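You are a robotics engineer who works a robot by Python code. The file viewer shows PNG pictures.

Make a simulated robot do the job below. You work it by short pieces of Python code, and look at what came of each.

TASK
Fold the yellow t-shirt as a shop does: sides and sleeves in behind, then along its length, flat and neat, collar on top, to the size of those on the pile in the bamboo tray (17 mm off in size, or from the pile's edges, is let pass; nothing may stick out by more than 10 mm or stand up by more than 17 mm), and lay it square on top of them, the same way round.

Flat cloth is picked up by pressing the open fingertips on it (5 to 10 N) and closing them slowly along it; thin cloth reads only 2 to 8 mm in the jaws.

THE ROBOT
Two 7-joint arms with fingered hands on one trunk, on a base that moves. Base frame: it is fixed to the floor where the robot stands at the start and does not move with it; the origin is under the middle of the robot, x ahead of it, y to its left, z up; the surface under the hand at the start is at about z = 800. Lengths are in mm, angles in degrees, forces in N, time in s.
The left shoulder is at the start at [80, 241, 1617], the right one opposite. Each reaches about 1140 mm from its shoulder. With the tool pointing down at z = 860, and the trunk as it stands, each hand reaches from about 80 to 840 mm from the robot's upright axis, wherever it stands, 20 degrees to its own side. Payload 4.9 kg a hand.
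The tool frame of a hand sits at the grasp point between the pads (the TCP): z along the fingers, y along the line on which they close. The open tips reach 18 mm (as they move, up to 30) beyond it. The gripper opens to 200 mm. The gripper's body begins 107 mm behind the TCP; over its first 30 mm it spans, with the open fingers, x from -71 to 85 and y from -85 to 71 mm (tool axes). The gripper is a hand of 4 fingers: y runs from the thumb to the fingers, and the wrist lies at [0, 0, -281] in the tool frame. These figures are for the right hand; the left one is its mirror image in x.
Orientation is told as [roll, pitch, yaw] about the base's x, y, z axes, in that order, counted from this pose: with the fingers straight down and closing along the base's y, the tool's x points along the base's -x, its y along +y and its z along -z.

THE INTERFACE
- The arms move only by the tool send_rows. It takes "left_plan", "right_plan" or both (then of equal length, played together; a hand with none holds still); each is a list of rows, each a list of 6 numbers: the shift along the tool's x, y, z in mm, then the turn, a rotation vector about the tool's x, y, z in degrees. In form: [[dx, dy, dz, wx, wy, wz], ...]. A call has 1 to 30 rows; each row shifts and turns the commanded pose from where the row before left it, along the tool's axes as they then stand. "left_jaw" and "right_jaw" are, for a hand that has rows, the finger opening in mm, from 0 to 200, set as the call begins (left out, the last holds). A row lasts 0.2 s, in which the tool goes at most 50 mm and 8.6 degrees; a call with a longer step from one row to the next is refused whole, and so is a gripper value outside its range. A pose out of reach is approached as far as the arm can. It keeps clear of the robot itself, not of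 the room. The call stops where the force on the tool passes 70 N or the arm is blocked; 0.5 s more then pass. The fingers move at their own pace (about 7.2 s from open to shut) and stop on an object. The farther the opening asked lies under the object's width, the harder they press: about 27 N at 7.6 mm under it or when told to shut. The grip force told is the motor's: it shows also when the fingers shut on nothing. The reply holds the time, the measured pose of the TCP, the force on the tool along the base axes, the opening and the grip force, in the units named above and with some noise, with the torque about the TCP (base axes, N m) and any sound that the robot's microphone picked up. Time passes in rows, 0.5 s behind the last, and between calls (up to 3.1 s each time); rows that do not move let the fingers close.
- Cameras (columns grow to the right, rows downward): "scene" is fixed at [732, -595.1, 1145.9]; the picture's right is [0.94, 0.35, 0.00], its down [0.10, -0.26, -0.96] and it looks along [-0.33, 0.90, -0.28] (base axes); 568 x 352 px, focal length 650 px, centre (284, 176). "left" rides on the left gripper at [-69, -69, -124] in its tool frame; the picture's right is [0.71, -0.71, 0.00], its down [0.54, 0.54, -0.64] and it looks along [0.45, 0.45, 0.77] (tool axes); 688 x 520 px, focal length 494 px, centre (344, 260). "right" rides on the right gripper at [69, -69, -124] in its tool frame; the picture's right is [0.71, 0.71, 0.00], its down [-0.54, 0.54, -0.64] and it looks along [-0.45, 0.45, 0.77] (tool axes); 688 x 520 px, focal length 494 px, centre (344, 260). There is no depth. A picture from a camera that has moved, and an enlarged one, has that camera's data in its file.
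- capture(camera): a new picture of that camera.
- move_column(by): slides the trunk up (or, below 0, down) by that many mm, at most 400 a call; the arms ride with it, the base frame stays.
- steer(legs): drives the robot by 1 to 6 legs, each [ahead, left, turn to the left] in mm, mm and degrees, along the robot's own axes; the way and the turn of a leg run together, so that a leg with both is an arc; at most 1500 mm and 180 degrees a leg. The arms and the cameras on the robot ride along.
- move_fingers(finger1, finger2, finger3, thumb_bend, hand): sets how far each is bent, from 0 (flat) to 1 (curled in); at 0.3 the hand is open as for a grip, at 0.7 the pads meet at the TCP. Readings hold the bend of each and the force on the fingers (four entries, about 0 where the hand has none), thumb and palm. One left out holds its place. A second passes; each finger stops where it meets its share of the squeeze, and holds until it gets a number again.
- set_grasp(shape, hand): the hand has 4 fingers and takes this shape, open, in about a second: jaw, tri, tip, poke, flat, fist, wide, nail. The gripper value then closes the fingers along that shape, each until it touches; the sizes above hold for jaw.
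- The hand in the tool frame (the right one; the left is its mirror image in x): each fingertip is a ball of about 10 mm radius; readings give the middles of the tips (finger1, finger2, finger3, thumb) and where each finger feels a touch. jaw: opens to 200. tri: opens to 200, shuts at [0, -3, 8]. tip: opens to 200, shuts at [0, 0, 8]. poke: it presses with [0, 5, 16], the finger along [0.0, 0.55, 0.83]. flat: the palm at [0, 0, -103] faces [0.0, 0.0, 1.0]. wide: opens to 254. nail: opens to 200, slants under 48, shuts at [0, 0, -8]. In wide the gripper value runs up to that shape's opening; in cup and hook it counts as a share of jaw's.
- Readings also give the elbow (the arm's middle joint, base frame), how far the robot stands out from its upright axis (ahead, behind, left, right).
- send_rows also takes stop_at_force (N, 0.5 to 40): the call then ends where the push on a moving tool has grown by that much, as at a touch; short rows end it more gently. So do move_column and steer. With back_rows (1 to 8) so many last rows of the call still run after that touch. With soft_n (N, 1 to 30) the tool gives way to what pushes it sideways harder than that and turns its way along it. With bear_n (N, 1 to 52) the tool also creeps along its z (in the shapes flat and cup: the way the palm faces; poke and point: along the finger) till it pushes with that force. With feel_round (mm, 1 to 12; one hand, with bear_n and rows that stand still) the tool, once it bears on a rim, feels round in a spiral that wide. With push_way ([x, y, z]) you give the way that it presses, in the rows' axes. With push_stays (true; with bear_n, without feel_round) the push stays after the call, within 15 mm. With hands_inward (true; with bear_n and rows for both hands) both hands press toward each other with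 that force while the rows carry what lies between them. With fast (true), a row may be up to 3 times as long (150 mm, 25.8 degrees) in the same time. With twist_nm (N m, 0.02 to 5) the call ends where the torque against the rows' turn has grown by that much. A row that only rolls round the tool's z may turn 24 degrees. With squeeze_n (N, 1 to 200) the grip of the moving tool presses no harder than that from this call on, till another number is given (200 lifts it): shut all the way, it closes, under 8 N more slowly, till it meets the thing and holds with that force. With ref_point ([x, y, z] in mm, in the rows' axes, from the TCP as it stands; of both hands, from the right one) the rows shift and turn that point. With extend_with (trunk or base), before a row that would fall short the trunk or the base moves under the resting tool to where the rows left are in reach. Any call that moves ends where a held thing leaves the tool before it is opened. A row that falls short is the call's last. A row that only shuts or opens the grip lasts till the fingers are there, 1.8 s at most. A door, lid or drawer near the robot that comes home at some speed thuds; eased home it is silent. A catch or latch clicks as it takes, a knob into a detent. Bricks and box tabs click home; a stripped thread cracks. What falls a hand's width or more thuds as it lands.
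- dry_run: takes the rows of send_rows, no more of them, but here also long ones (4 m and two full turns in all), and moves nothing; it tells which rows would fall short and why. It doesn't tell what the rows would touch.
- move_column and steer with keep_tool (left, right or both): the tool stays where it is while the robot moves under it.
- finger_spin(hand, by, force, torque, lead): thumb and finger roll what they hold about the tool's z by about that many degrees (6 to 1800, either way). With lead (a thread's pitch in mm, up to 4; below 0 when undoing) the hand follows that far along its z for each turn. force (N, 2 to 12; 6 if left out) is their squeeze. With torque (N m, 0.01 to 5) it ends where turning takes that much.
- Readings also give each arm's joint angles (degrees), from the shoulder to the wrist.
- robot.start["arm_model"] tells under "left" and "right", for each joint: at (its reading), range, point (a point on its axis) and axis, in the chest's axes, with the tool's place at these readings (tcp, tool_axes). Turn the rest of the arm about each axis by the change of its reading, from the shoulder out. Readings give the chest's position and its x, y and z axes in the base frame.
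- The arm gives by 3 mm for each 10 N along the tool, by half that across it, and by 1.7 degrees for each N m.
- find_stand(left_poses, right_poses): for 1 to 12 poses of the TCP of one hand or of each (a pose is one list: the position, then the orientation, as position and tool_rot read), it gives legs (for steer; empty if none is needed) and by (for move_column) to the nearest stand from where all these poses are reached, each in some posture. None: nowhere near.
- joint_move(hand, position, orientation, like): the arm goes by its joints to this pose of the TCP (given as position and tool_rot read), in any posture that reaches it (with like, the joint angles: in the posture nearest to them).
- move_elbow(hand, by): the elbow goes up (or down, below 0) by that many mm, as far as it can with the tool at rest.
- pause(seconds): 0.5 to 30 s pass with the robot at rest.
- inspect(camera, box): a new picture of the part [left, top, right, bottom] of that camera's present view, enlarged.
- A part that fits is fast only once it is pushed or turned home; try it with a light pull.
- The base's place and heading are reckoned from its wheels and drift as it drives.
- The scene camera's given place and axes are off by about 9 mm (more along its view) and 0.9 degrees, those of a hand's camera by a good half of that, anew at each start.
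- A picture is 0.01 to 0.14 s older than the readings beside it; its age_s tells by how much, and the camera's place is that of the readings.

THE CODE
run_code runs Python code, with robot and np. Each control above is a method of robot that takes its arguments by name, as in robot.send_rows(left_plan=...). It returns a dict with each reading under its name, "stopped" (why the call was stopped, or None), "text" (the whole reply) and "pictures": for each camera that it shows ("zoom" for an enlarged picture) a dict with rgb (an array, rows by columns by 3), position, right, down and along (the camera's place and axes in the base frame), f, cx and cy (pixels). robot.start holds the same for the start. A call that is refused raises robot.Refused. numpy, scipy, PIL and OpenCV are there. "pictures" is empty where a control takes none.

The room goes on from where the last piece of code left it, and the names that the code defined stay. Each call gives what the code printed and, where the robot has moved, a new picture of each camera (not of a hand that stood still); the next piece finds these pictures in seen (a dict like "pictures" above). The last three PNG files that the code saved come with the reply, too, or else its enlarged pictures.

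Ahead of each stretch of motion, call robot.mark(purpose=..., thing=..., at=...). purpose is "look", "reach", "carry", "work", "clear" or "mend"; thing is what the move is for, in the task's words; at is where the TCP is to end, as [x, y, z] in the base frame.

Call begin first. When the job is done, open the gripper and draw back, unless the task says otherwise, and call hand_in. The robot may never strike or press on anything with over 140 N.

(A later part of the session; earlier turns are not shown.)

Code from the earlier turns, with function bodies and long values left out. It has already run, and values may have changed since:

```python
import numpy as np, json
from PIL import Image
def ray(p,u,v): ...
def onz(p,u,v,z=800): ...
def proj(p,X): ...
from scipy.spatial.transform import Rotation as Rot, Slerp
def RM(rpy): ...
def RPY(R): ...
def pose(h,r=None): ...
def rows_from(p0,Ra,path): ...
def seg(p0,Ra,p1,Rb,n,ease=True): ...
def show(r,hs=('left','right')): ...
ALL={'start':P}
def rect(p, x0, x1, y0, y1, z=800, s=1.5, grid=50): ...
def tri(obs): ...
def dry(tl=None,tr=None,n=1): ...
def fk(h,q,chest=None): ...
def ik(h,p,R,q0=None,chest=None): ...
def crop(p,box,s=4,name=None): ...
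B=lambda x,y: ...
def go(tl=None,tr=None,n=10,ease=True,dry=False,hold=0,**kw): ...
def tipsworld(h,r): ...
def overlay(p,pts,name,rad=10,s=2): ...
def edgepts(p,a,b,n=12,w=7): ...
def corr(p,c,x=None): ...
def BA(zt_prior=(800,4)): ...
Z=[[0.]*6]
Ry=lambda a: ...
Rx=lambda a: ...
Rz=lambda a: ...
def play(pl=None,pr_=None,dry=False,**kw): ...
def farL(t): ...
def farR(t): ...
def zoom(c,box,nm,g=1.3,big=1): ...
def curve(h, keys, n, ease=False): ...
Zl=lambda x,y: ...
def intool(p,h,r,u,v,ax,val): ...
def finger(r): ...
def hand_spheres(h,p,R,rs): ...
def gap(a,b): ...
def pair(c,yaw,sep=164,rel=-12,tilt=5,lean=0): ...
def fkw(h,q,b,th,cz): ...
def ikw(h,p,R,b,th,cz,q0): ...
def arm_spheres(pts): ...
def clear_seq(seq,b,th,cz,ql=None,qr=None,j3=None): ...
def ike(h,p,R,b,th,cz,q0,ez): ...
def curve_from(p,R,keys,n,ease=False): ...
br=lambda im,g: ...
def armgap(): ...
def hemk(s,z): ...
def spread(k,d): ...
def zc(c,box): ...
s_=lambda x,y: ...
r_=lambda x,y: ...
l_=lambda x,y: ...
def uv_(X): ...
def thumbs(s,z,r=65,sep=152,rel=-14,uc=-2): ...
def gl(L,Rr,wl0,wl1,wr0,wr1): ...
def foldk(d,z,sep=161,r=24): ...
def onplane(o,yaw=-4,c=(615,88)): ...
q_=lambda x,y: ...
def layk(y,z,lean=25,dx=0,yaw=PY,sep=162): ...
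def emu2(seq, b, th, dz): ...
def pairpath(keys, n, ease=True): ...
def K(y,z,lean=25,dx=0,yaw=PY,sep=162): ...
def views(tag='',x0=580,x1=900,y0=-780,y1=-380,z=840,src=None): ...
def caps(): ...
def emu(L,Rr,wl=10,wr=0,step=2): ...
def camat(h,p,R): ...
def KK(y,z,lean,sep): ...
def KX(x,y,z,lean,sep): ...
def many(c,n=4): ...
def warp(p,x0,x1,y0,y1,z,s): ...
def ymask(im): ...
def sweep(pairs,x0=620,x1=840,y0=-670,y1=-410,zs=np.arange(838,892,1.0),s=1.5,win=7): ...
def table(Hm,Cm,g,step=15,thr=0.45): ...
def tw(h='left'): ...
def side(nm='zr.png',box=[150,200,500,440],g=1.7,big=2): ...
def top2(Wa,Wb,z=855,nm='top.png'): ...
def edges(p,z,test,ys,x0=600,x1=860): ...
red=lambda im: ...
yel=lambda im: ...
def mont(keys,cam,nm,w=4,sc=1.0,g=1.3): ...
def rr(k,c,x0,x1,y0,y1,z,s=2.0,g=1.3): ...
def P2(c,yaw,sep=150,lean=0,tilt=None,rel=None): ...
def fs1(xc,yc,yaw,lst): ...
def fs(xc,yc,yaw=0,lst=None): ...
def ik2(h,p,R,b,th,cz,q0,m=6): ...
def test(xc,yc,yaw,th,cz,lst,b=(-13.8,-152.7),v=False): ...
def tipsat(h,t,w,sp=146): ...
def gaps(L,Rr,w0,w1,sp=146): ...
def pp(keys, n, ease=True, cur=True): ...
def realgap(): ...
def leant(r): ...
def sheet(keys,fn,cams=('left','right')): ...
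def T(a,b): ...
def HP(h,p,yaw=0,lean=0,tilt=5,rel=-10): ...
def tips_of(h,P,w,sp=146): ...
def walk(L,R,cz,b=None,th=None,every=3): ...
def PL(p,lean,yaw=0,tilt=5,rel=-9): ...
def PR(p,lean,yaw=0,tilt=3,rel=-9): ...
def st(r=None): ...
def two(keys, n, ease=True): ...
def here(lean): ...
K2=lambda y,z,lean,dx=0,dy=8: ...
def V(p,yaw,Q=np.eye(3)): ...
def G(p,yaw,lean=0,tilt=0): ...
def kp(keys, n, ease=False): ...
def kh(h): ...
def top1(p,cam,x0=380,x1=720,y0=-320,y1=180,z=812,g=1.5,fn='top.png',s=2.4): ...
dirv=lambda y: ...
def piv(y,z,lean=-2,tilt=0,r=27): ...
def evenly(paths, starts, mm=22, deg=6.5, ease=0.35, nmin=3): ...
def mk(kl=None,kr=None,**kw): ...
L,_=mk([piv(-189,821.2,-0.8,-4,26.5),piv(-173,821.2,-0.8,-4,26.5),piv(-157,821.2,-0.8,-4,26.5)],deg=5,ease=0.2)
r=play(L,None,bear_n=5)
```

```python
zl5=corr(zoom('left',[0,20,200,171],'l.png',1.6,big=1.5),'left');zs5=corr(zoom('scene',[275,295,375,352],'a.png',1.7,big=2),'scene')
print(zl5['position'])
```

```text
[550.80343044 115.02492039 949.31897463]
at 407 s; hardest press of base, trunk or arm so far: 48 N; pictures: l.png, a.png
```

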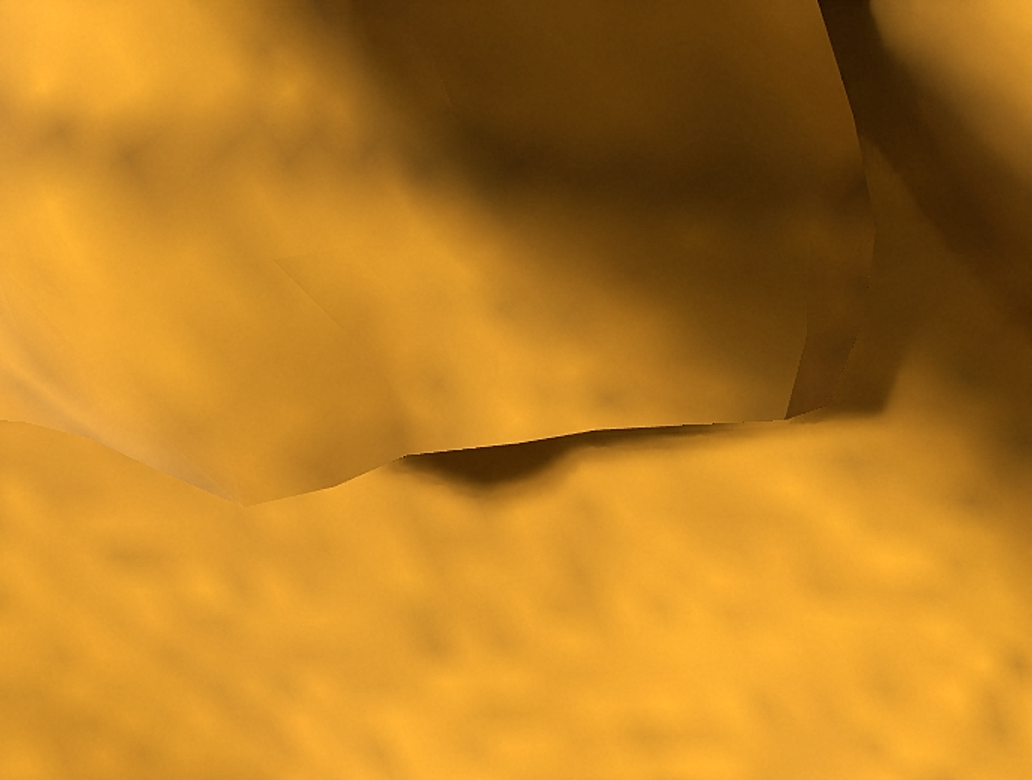

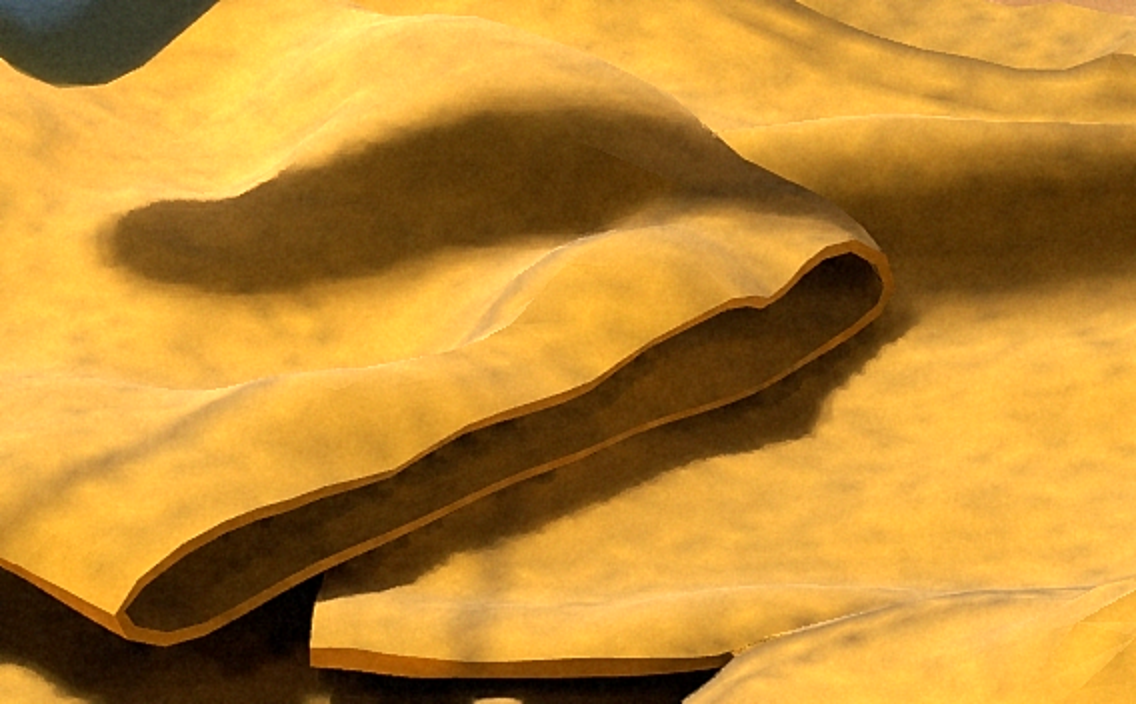

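```python
for nm,a,b in [('top corner',(855,243),(787,419)),('ring',(890,275),(835,405)),('kink',(740,299),(243,506)),('dip',(768,303),(405,457))]:
    print(nm,tri([(zs5,a[0]/2,a[1]/2),(zl5,b[0]/1.5,b[1]/1.5)]))
for z in (812,816,820): print(z,[onz(zs5,u/2,v/2,z).round().tolist() for u,v in [(880,310),(760,392),(640,432),(500,488),(170,640)]])
for z in (820,824,828): print(z,[onz(zs5,u/2,v/2,z).round().tolist() for u,v in [(740,299),(590,388),(400,470),(220,530)]])
```

```text
top corner (array([573.1,  38.9, 813.8]), [0.4, 0.4])
ring (array([575.1,  40.1, 810.1]), [0.7, 0.7])
kink (array([567. ,  11.9, 820.4]), [1.4, 1.4])
dip (array([568.2,  19.3, 816.4]), [1.0, 1.0])
812 [[577.0, 30.0, 812.0], [571.0, 10.0, 812.0], [562.0, -0.0, 812.0], [553.0, -15.0, 812.0], [534.0, -49.0, 812.0]]
816 [[579.0, 22.0, 816.0], [573.0, 3.0, 816.0], [564.0, -8.0, 816.0], [555.0, -21.0, 816.0], [536.0, -56.0, 816.0]]
820 [[581.0, 15.0, 820.0], [575.0, -4.0, 820.0], [566.0, -15.0, 820.0], [557.0, -28.0, 820.0], [538.0, -62.0, 820.0]]
820 [[568.0, 13.0, 820.0], [560.0, -8.0, 820.0], [548.0, -28.0, 820.0], [536.0, -43.0, 820.0]]
824 [[570.0, 5.0, 824.0], [562.0, -15.0, 824.0], [550.0, -35.0, 824.0], [539.0, -50.0, 824.0]]
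828 [[572.0, -2.0, 828.0], [564.0, -22.0, 828.0], [552.0, -42.0, 828.0], [541.0, -57.0, 828.0]]
at 407 s; hardest press of base, trunk or arm so far: 48 N; pictures: none, as the robot has not moved
```

```python
def atf2(f2,yaw,lean,r=28,zt=8,tilt=0):
    R=G([0,0,0],yaw,lean,tilt)[1];return [*(np.array(f2,float)-R@np.array([0,r,zt])),yaw,lean,tilt]
def atth(th,yaw,lean,r=28,zt=8,tilt=0): return atf2(th,yaw,lean,-r,zt,tilt)
robot.mark(purpose='reach',thing='near cuff of the yellow t-shirt',at=np.round(atf2([565,13,815],-110,28)[:3]).tolist())
L,_=mk([piv(-155,852,1,-3),atf2([612,10,850],-125,20),atf2([590,4,818],-111,28),atf2([577,8.5,815.5],-110,28),atf2([564,13,815.5],-110,28)],mm=11,deg=6);print(len(L))
r=play(L,None,left_jaw=36)
if r:
    st();print(tw('left'))
    za=zoom('scene',[240,270,440,352],'a.png',1.6,big=2)
```

```text
16
t 411.0 stopped None
left pos [545.1, 19.0, 833.5] rot [-28.1, 0.3, -109.8] F [0.2, -1.1, 1.9] w 35.5 gf 0.1 ff [0.1, 0.0, 0.0, 0.1, 0.0, 0.1] 
   tips [[-143.1, 0.3, -10.2], [-0.3, 26.8, 8.1], [144.1, -0.3, -11.8], [0.6, -28.4, 8.4]] q [18.0, 62.7, -93.5, 80.9, 83.1, -102.6, 46.4]
right pos [368.5, -245.7, 825.0] rot [6.1, 0.0, 89.9] F [-1.9, -1.0, 1.9] w 47.5 gf 0.0 ff [0.0, 0.1, 0.0, 0.0, 0.1, 0.1] 
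   tips [[144.5, 0.1, -12.0], [0.8, 33.2, 8.1], [-146.2, -0.6, -12.5], [0.0, -33.3, 7.6]] q [51.6, 93.9, -137.4, 134.6, 62.4, -55.2, -91.2]
elbows [460.0, 329.0, 1154.0] [374.0, -571.0, 1361.0] chest [-2.3, 0.5, 1361.4] base [-8.4, 2.2, 0.3] []
[[ 501.4 -117.4  841.6]
 [ 563.7   12.1  813.7]
 [ 598.9  152.7  844.8]
 [ 518.    29.4  839.5]]
at 411 s; hardest press of base, trunk or arm so far: 48 N; pictures: scene, left, a.png
```

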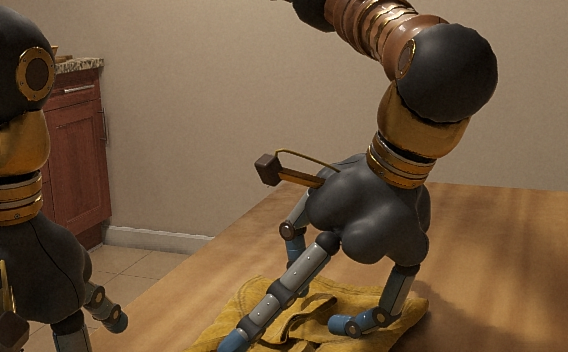

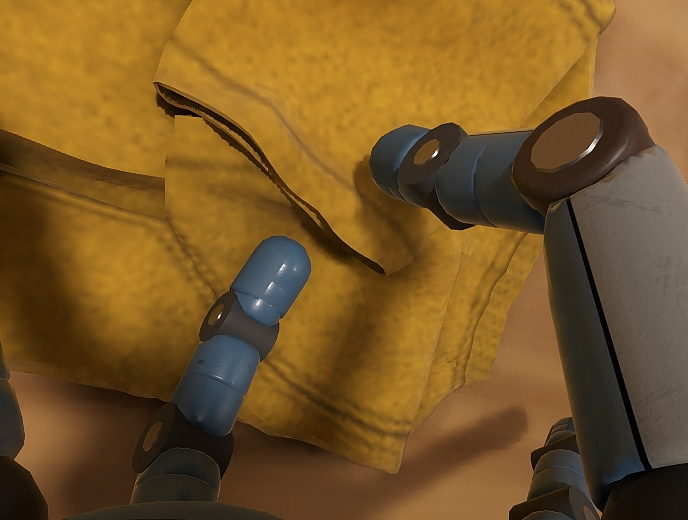

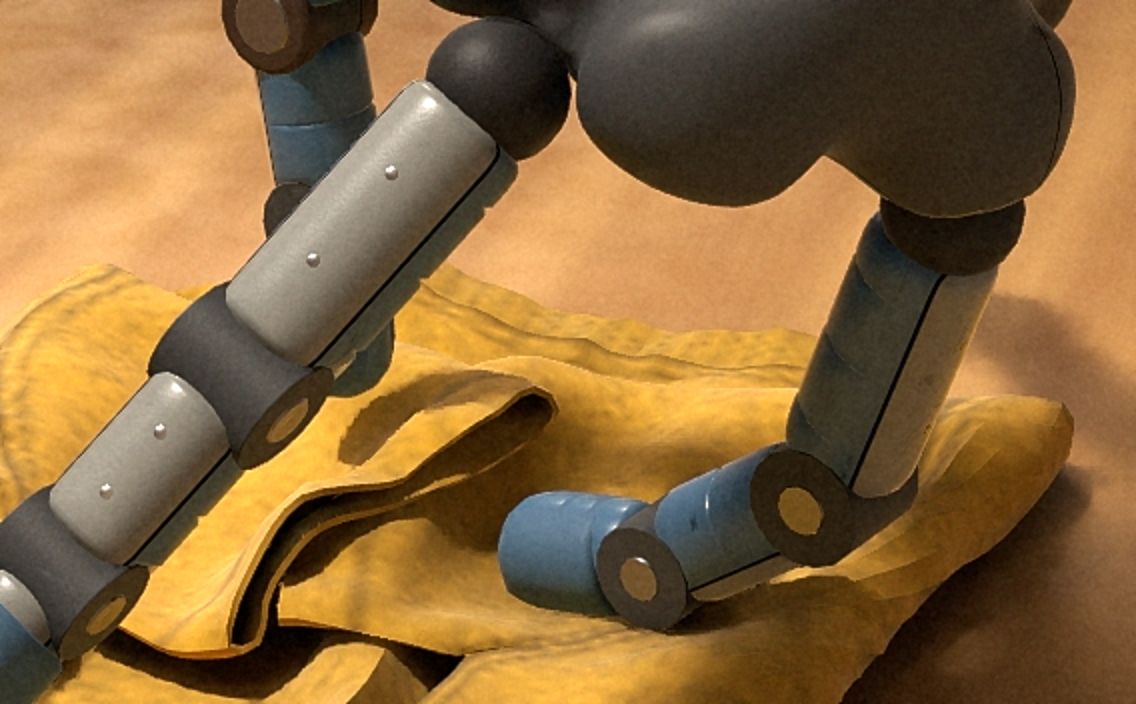

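```python
ALL['u5']=dict(seen)
l6=top1(seen['left'],'left',z=810,g=1.2,y0=-200);zs6=corr(za,'scene')
for nm,a,b in [('corner',(553,400),(385,274)),('low corner',(238,655),(157,86)),('far sh',(1068,402),(398,473)),('far cuff low',(280,615),(175,115)),('far armpit',(463,655),(165,218)),('collar',(805,335),(490,378))]:
    print(nm,tri([(zs6,a[0]/2,a[1]/2),(l6,*b)]))
for z in (815,820,825,830,835):
    print(z,'Stop',[onz(zs6,u/2,v/2,z)[:2].round().tolist() for u,v in [(305,492),(400,477),(450,440),(520,393)]],'Slow',[onz(zs6,u/2,v/2,z)[:2].round().tolist() for u,v in [(330,525),(400,500),(480,468)]],'L',[onz(l6,u,v,z)[:2].round().tolist() for u,v in [(240,128),(280,180),(310,208),(335,235),(360,255)]])
```

```text
corner (array([555.1,  45.8, 823. ]), [0.9, 0.9])
low corner (array([521.7, -43.6, 810. ]), [1.1, 1.1])
far sh (array([647.9,  99.5, 811.4]), [1.1, 1.1])
far cuff low (array([527.5, -36.9, 815.4]), [0.9, 0.9])
far armpit (array([559.8, -30.8, 809.8]), [0.9, 0.9])
collar (array([590.9, 125.8, 808.6]), [2.0, 2.0])
815 Stop [[517.0, 10.0], [532.0, 21.0], [537.0, 39.0], [544.0, 64.0]] Slow [[526.0, -1.0], [535.0, 12.0], [546.0, 30.0]] L [[524.0, -18.0], [535.0, -1.0], [541.0, 12.0], [547.0, 25.0], [552.0, 37.0]]
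820 Stop [[520.0, 1.0], [535.0, 12.0], [540.0, 30.0], [547.0, 54.0]] Slow [[529.0, -10.0], [538.0, 3.0], [549.0, 20.0]] L [[524.0, -19.0], [535.0, -2.0], [540.0, 11.0], [546.0, 23.0], [551.0, 34.0]]
825 Stop [[523.0, -8.0], [538.0, 3.0], [543.0, 20.0], [550.0, 44.0]] Slow [[532.0, -19.0], [541.0, -6.0], [551.0, 11.0]] L [[523.0, -20.0], [534.0, -3.0], [540.0, 9.0], [546.0, 20.0], [550.0, 32.0]]
830 Stop [[527.0, -17.0], [541.0, -6.0], [546.0, 11.0], [553.0, 34.0]] Slow [[535.0, -28.0], [544.0, -15.0], [554.0, 2.0]] L [[523.0, -21.0], [534.0, -5.0], [539.0, 7.0], [545.0, 18.0], [549.0, 29.0]]
835 Stop [[530.0, -27.0], [544.0, -16.0], [548.0, 1.0], [555.0, 24.0]] Slow [[538.0, -37.0], [547.0, -24.0], [557.0, -8.0]] L [[523.0, -21.0], [533.0, -6.0], [538.0, 5.0], [544.0, 16.0], [548.0, 27.0]]
at 411 s; hardest press of base, trunk or arm so far: 48 N; pictures: top.png
```

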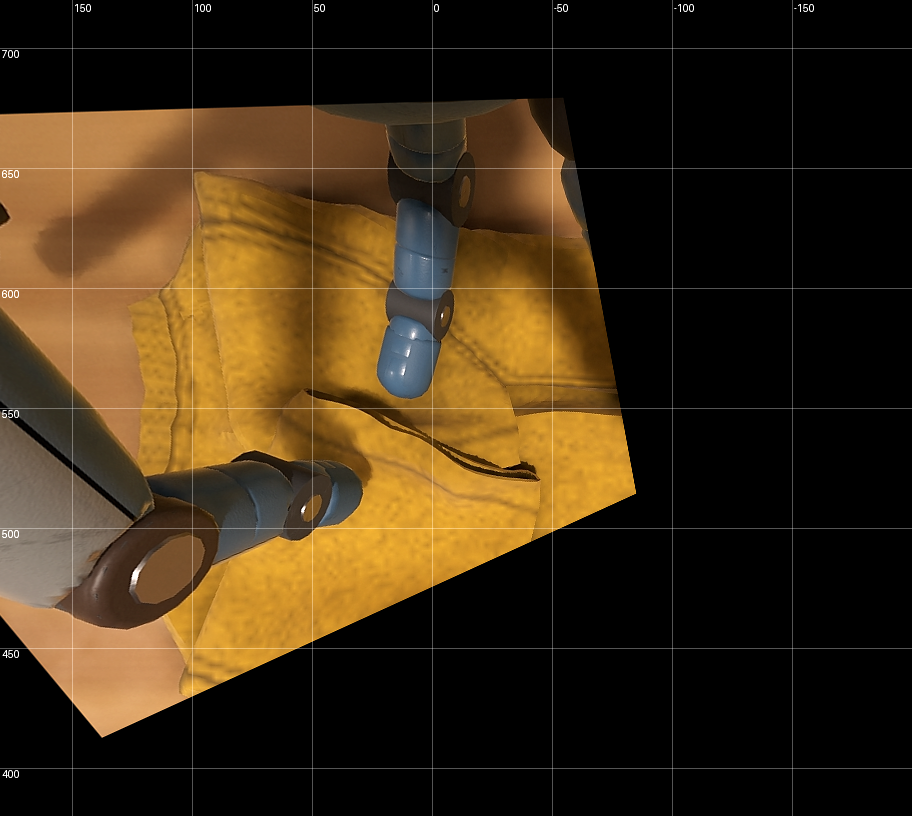

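```python
robot.mark(purpose='work',thing='pinch the near cuff of the yellow t-shirt',at=[535,17,831])
k=kh('left')
L=kp([k,[542,18.5,834.5,-111,28],[537,17.5,832.5,-112,28],[535,17,830.5,-112,28]],6)
r=play(L+[L[-1]]*4,None,left_jaw=0,squeeze_n=20);print(tw('left'))
za=zoom('scene',[240,270,440,352],'a.png',1.6,big=2);zoom('left',[170,60,510,316],'b.png',1.3,big=1.3)
```

```text
t 413.5 stopped None
left pos [534.7, 17.4, 830.7] rot [-27.9, 0.0, -111.8] F [-0.9, -0.4, 2.9] w 0.0 gf 20.3 ff [0.0, 0.0, 0.1, 0.0, 0.0, 0.1] 
   tips [[-124.8, 0.3, 2.2], [0.0, 9.3, 12.9], [124.2, 0.3, 2.5], [0.5, -10.4, 11.2]] q [18.3, 62.8, -94.7, 82.7, 83.1, -102.0, 46.1]
right pos [368.5, -245.7, 825.0] rot [6.1, 0.0, 89.9] F [-1.9, -1.0, 2.0] w 47.5 gf 0.0 ff [0.0, 0.1, 0.1, 0.0, 0.1, 0.0] 
   tips [[144.5, 0.1, -12.0], [0.8, 33.2, 8.1], [-146.2, -0.6, -12.5], [0.0, -33.3, 7.6]] q [51.6, 93.9, -137.4, 134.5, 62.4, -55.2, -91.2]
[[487.6 -98.2 828.6]
 [536.7  16.6 814.9]
 [580.  133.1 828.4]
 [521.5  23.2 825.7]]
at 413 s; hardest press of base, trunk or arm so far: 48 N; pictures: scene, left, a.png, b.png
```

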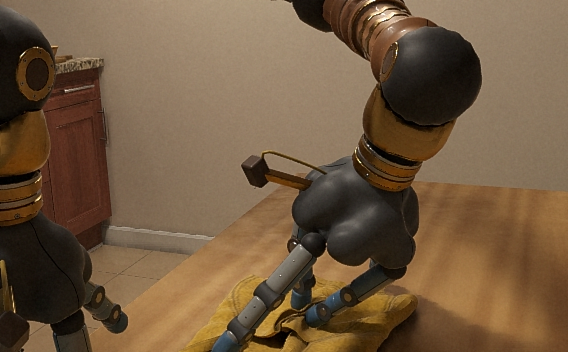

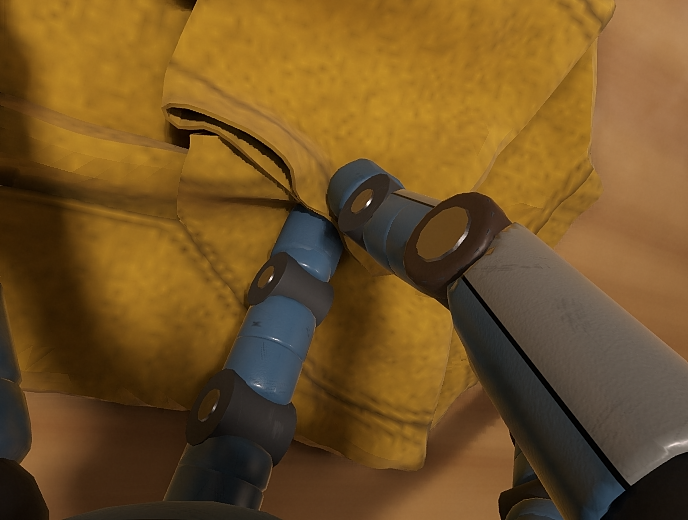

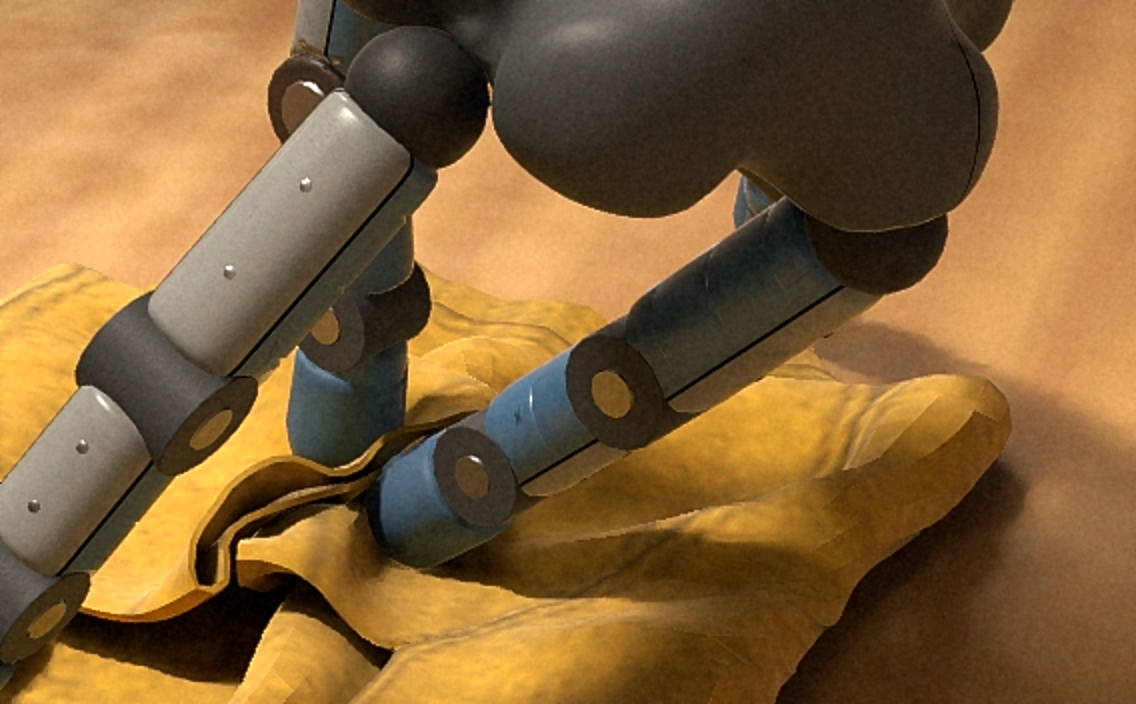

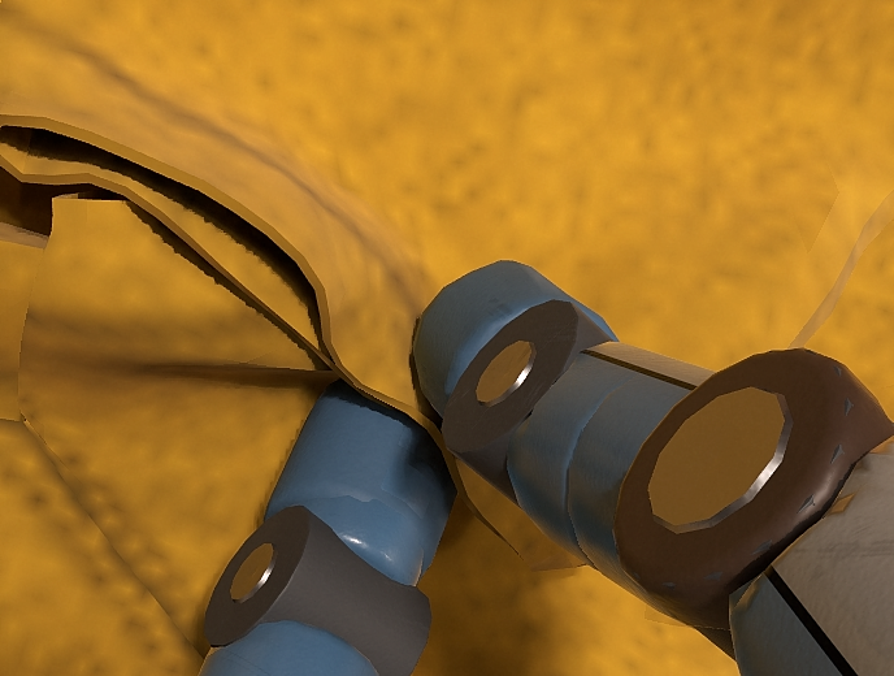

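```python
k=kh('left');robot.mark(purpose='mend',thing='ridge under the near cuff of the yellow t-shirt',at=[580,8,829])
L=kp([k,[k[0]+20,k[1]-5,829.5,-112,28],[k[0]+45,k[1]-11,829.5,-112,28]],9,True)
r=play(L,None);print(tw('left'))
za=zoom('scene',[240,270,470,352],'a.png',1.6,big=2)
top1(robot.capture(camera='left')['pictures']['left'],'left',z=810,g=1.2,y0=-200)
```

```text
t 415.7 stopped None
left pos [579.8, 6.6, 829.2] rot [-28.1, 0.0, -112.2] F [-2.2, 1.1, 4.0] w 0.0 gf 19.8 ff [0.1, 0.1, 0.0, 0.0, 0.1, 0.0] 
   tips [[-115.7, -0.2, 5.9], [0.0, 9.3, 12.9], [116.5, -0.2, 6.4], [0.5, -10.4, 11.2]] q [13.0, 64.1, -92.1, 72.2, 83.2, -102.2, 39.6]
right pos [368.4, -245.7, 825.1] rot [6.0, 0.0, 89.9] F [-1.9, -0.9, 2.0] w 47.5 gf 0.1 ff [0.1, 0.0, 0.1, 0.0, 0.0, 0.0] 
   tips [[144.5, 0.1, -12.0], [0.8, 33.2, 8.1], [-146.2, -0.6, -12.5], [0.0, -33.3, 7.6]] q [51.6, 93.9, -137.4, 134.6, 62.4, -55.2, -91.2]
[[533.3 -99.4 824.1]
 [581.8   5.8 813.4]
 [620.9 115.7 823.6]
 [566.6  12.5 824.2]]
at 416 s; hardest press of base, trunk or arm so far: 48 N; pictures: scene, left, a.png, top.png
```

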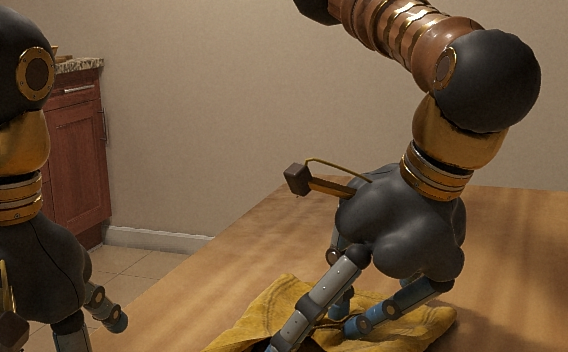

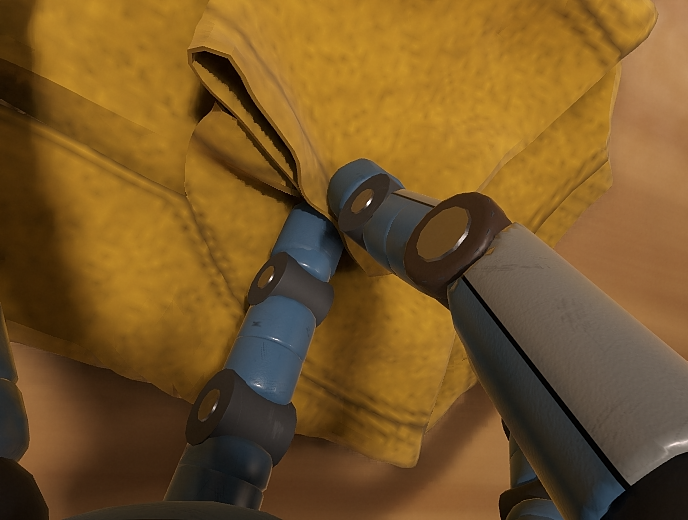

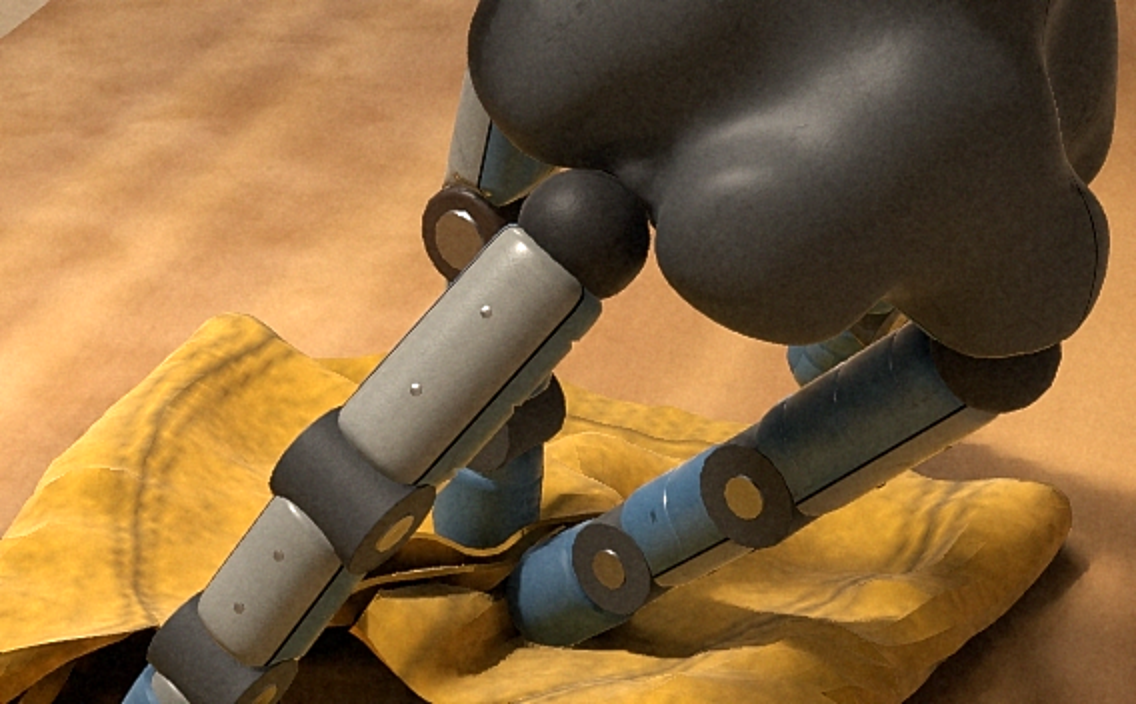

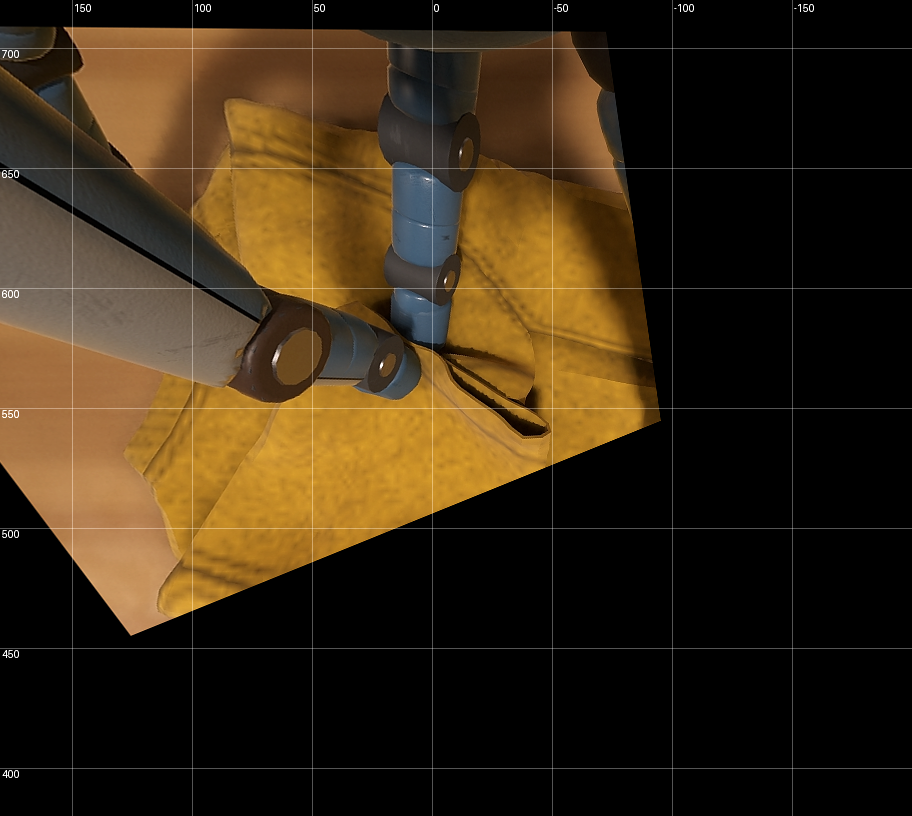

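```python
robot.mark(purpose='work',thing='open the near side of the yellow t-shirt',at=[365,45,850])
L,_=mk([[570,9,865,-110,22],[520,18,905,-106,10],[450,32,912,-102,-5],[395,44,885,-100,-18]],mm=15,deg=5);print(len(L))
pq,Rq=pose('right')
print([round(gap(hand_spheres('left',*x,[116,10]*2),hand_spheres('right',pq,Rq,[146,33]*2))) for x in L]);walk(L,[(pq,Rq)]*len(L),1361,every=5)
r=play(L,None)
if r:
    st();za=zoom('scene',[150,220,470,352],'a.png',1.6,big=2)
```

```text
16
[139, 136, 133, 128, 120, 112, 102, 90, 79, 69, 60, 52, 43, 36, 31, 28]
0 l e0 elb[472, 300, 1168] q[14, 64, -92, 74, 83, -102, 41] r e0 elb[375, -570, 1362] q[52, 94, -138, 134, 63, -55, -92] 212
5 l e0 elb[453, 383, 1172] q[26, 65, -92, 100, 77, -100, 58] r e0 elb[375, -570, 1362] q[52, 94, -138, 134, 63, -55, -92] 173
10 l e0 elb[409, 447, 1148] q[37, 62, -101, 128, 58, -98, 79] r e0 elb[375, -570, 1362] q[52, 94, -138, 134, 63, -55, -92] 176
15 l e0 elb[379, 467, 1124] q[41, 60, -118, 141, 33, -98, 92] r e0 elb[375, -570, 1362] q[52, 94, -138, 134, 63, -55, -92] 206
t 419.4 stopped None
left pos [394.0, 43.6, 884.4] rot [17.9, -0.1, -100.2] F [1.5, -1.0, -1.6] w 0.0 gf 19.7 ff [0.0, 0.1, 0.0, 0.0, 0.0, 0.1] 
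   tips [[-115.7, -0.2, 5.9], [0.9, 10.4, 13.2], [116.5, -0.2, 6.4], [-0.1, -8.9, 12.5]] q [40.5, 61.7, -118.2, 141.4, 33.1, -97.7, 93.2]
right pos [368.5, -245.6, 824.9] rot [6.1, 0.0, 89.9] F [-2.3, -1.4, 1.6] w 47.5 gf 0.2 ff [0.0, 0.1, 0.1, 0.0, 0.1, 0.0] 
   tips [[144.5, 0.1, -12.0], [0.8, 33.2, 8.1], [-146.2, -0.6, -12.5], [0.0, -33.3, 7.6]] q [51.6, 93.9, -137.4, 134.4, 62.5, -55.1, -91.4]
elbows [385.0, 467.0, 1132.0] [375.0, -571.0, 1361.0] chest [-3.5, 1.1, 1361.5] base [-8.4, 2.2, 0.3] []
at 420 s; hardest press of base, trunk or arm so far: 48 N; pictures: scene, left, a.png
```

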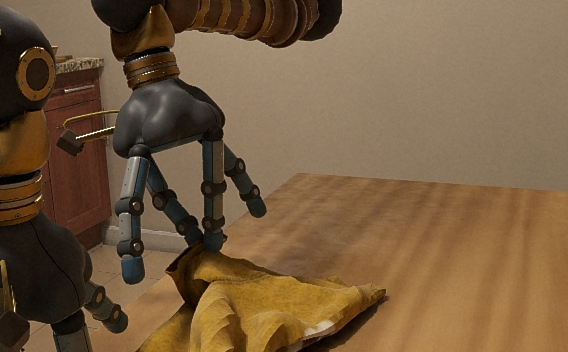

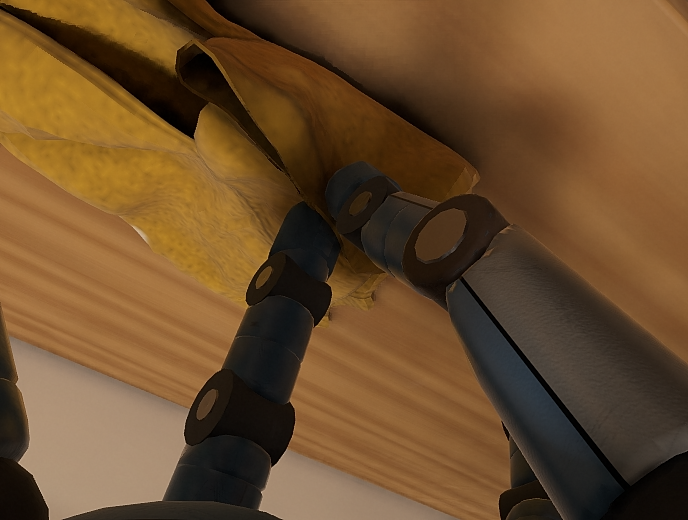

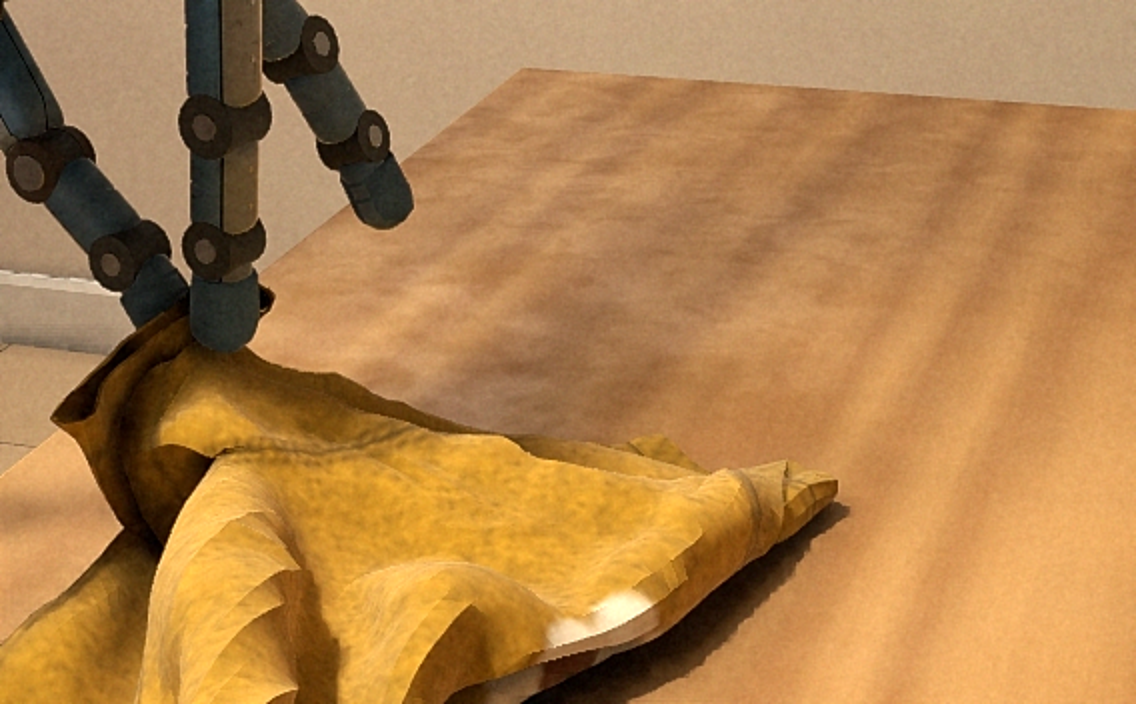

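```python
ALL['u6']=dict(seen)
zs7=corr(zoom('scene',[150,220,270,330],'a.png',2.0,big=2),'scene');zl7=corr(zoom('left',[160,20,500,330],'b.png',2.3,big=1.7),'left')
br(Image.fromarray(robot.capture(camera='right')['pictures']['right']['rgb']),1.8).save('r.png')
print(tw('left'))
```

```text
[[375.1 -70.6 878.9]
 [407.9  42.  875. ]
 [416.4 157.9 878. ]
 [389.4  44.3 869.8]]
at 424 s; hardest press of base, trunk or arm so far: 48 N; pictures: a.png, b.png, r.png
```

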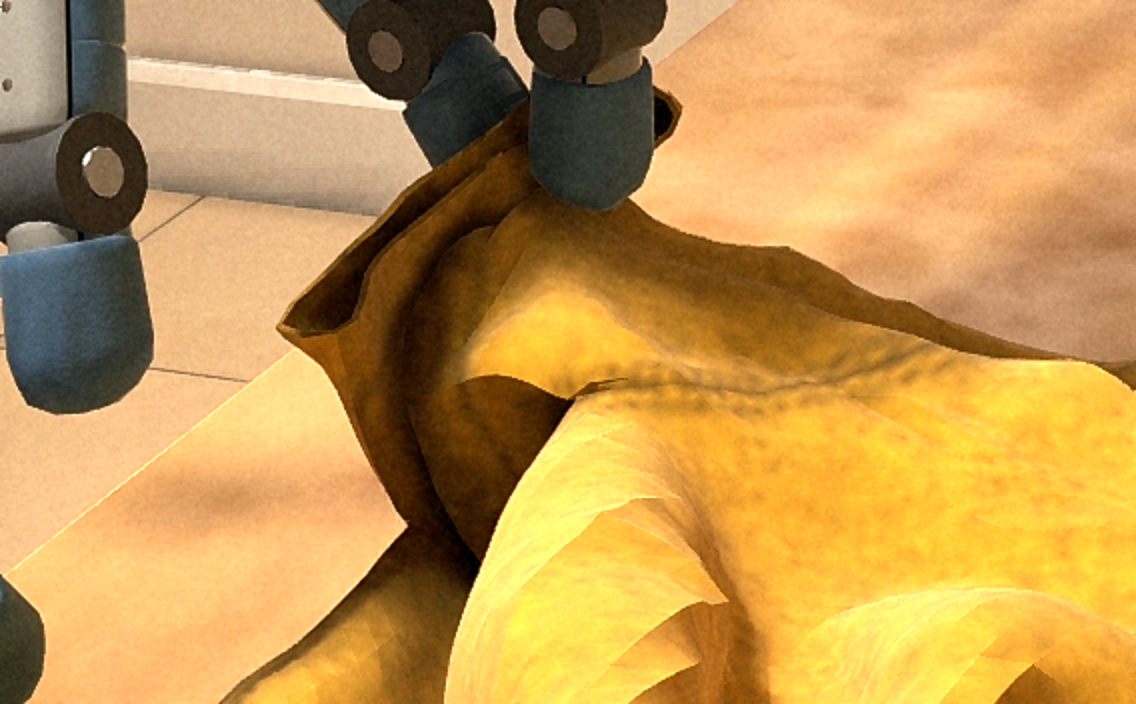

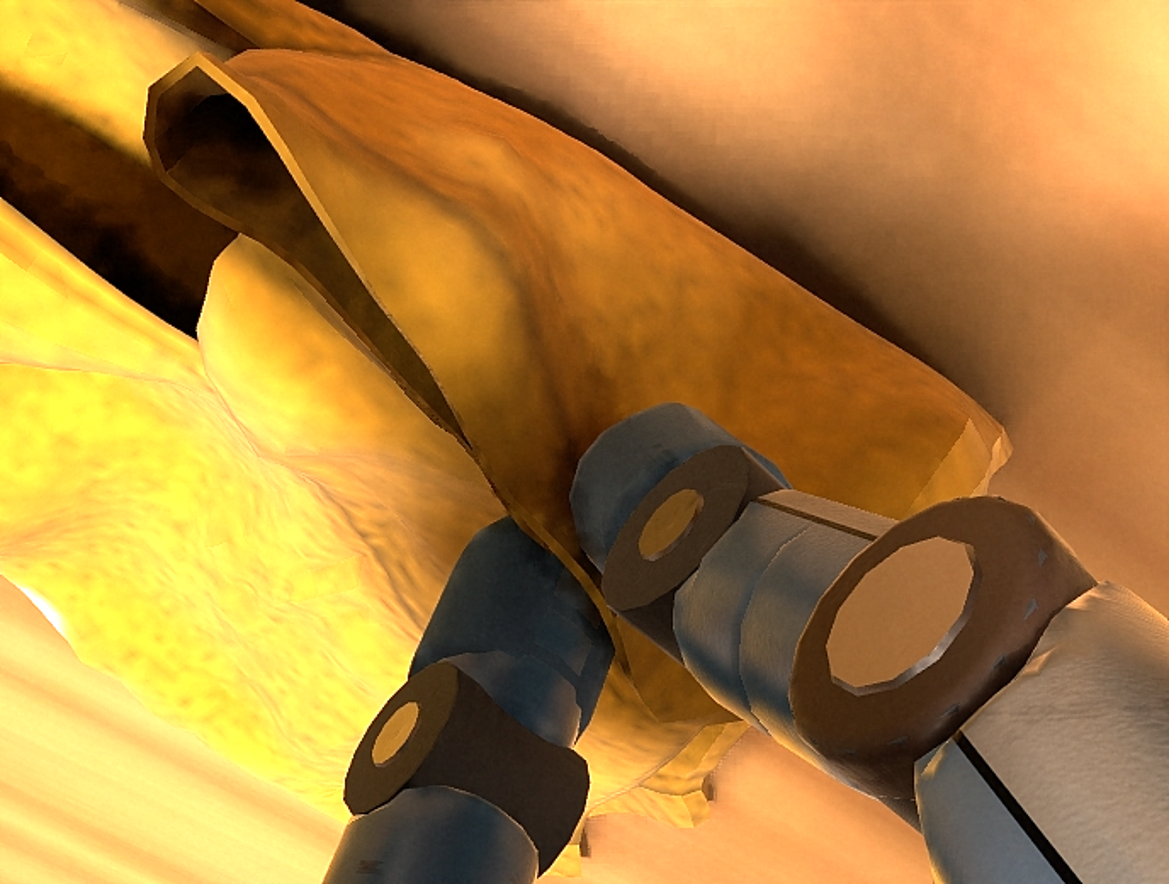

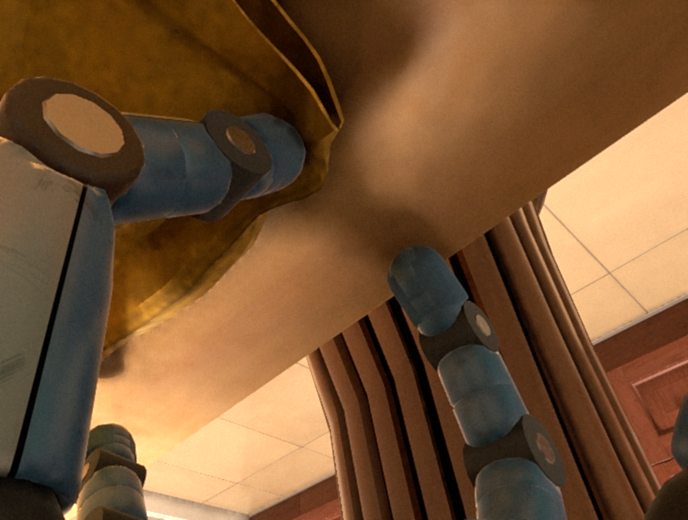

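```python
l7=corr(ALL['u6']['left'],'left');s7=corr(ALL['u6']['scene'],'scene')
print('near fold',[onz(zl7,u/1.7,v/1.7,808).round().tolist() for u,v in [(1010,450),(850,320),(600,150),(390,55),(290,2)]])
print('cuff low',tri([(zs7,290/2,325/2),(zl7,180/1.7,80/1.7)]),'far armpit',tri([(zs7,575/2,398/2),(zl7,198/1.7,340/1.7)]))
print('far edge',[onz(s7,u,v,808).round().tolist() for u,v in [(386,290),(360,308),(335,329),(300,349)]],'collar',onz(s7,335,277,806).round())
print('far edge L',[onz(l7,u,v,812).round().tolist() for u,v in [(0,143),(70,195),(140,235),(200,283),(245,303),(330,322),(372,308)]])
top1(ALL['u6']['left'],'left',x0=320,x1=660,z=808,g=1.8,y0=-220)
```

```text
near fold [[397.0, 101.0, 808.0], [395.0, 67.0, 808.0], [397.0, 23.0, 808.0], [404.0, -8.0, 808.0], [407.0, -22.0, 808.0]]
cuff low (array([382.3, -22.7, 861.9]), [0.6, 0.6]) far armpit (array([428.7, -10.1, 849.1]), [0.0, 0.0])
far edge [[597.0, 117.0, 808.0], [578.0, 61.0, 808.0], [565.0, 6.0, 808.0], [542.0, -44.0, 808.0]] collar [527. 138. 806.]
far edge L [[556.0, -99.0, 812.0], [571.0, -58.0, 812.0], [574.0, -13.0, 812.0], [595.0, 36.0, 812.0], [591.0, 70.0, 812.0], [560.0, 124.0, 812.0], [520.0, 132.0, 812.0]]
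at 424 s; hardest press of base, trunk or arm so far: 48 N; pictures: top.png
```

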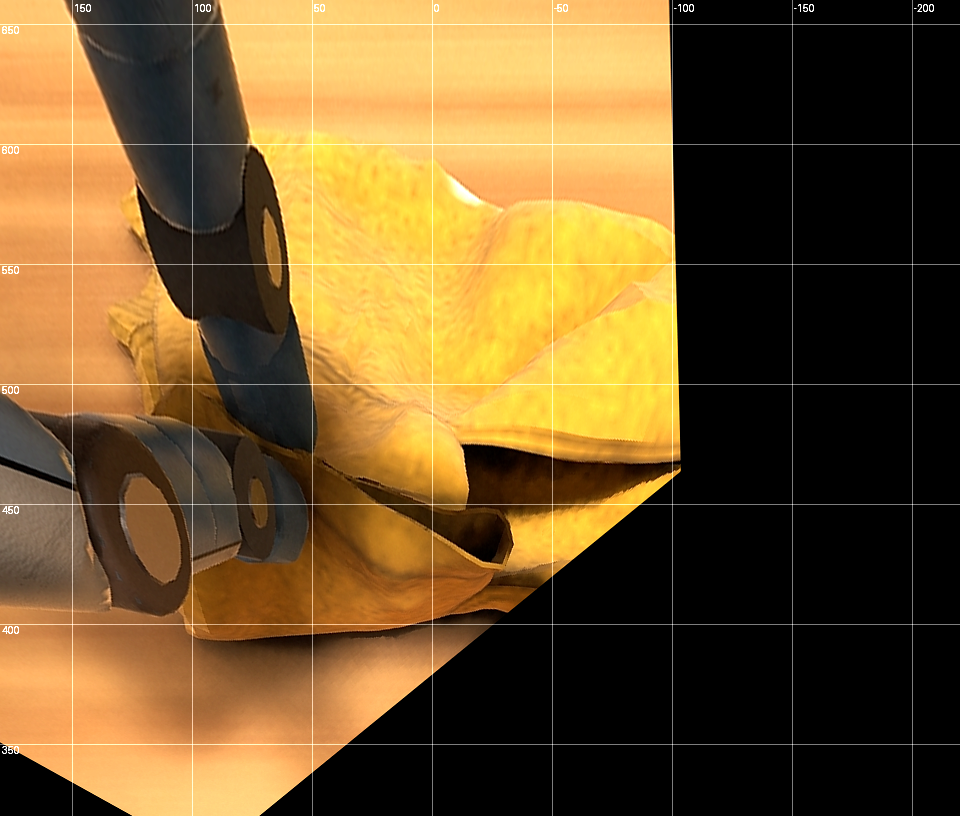

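```python
robot.mark(purpose='mend',thing='far flap of the yellow t-shirt',at=[640,22,912])
L,Rr=mk([[450,38,905,-100,-8],[520,32,925,-100,3],[585,26,928,-100,12],[640,22,912,-100,20]],
        [[375,-250,875,92,-4],[450,-275,920,96,0],[550,-290,935,102,0],[640,-290,935,108,0]],mm=16);print(len(L))
print([round(gap(hand_spheres('left',*x,[116,10]*2),hand_spheres('right',*y,[146,33]*2))) for x,y in zip(L,Rr)]);walk(L,Rr,1361,every=6)
r=play(L,Rr)
if r:
    st();za=zoom('scene',[200,190,500,352],'a.png',1.6,big=2)
```

```text
22
[25, 27, 31, 40, 50, 55, 57, 58, 59, 59, 60, 60, 59, 58, 56, 54, 52, 50, 49, 48, 48, 47]
0 l e0 elb[389, 466, 1137] q[40, 62, -115, 139, 38, -97, 91] r e0 elb[374, -571, 1371] q[52, 95, -137, 135, 64, -55, -92] 209
6 l e0 elb[419, 448, 1165] q[36, 65, -99, 124, 62, -96, 78] r e0 elb[356, -577, 1443] q[54, 104, -131, 138, 69, -53, -98] 220
12 l e0 elb[449, 409, 1187] q[29, 67, -91, 105, 75, -98, 65] r e0 elb[356, -566, 1480] q[54, 108, -127, 127, 84, -50, -119] 237
18 l e0 elb[474, 359, 1202] q[21, 69, -88, 85, 82, -101, 54] r e0 elb[385, -545, 1459] q[49, 105, -124, 112, 94, -53, -139] 236
21 l e0 elb[482, 333, 1205] q[18, 69, -87, 76, 84, -101, 49] r e0 elb[398, -535, 1447] q[47, 104, -123, 105, 96, -55, -146] 233
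t 430.0 stopped None
left pos [640.7, 22.7, 913.4] rot [-19.6, -0.1, -100.0] F [-0.3, -0.8, 0.6] w 0.0 gf 19.8 ff [0.0, 0.1, 0.1, 0.0, 0.0, 0.1] 
   tips [[-115.7, -0.2, 5.9], [0.9, 10.4, 13.2], [116.5, -0.2, 6.4], [-0.1, -8.9, 12.5]] q [18.7, 68.9, -86.4, 78.2, 83.4, -101.6, 50.0]
right pos [639.8, -290.4, 934.3] rot [0.5, 0.1, 108.0] F [-2.4, -2.0, 0.8] w 47.5 gf 0.1 ff [0.0, 0.0, 0.0, 0.0, 0.1, 0.0] 
   tips [[144.5, 0.1, -12.0], [0.8, 33.2, 8.1], [-146.2, -0.6, -12.5], [0.0, -33.3, 7.6]] q [48.6, 102.2, -120.3, 106.3, 94.3, -58.2, -144.6]
elbows [479.0, 340.0, 1204.0] [393.0, -545.0, 1436.0] chest [-0.8, 0.4, 1361.8] base [-8.4, 2.2, 0.3] []
at 430 s; hardest press of base, trunk or arm so far: 48 N; pictures: scene, right, left, a.png
```

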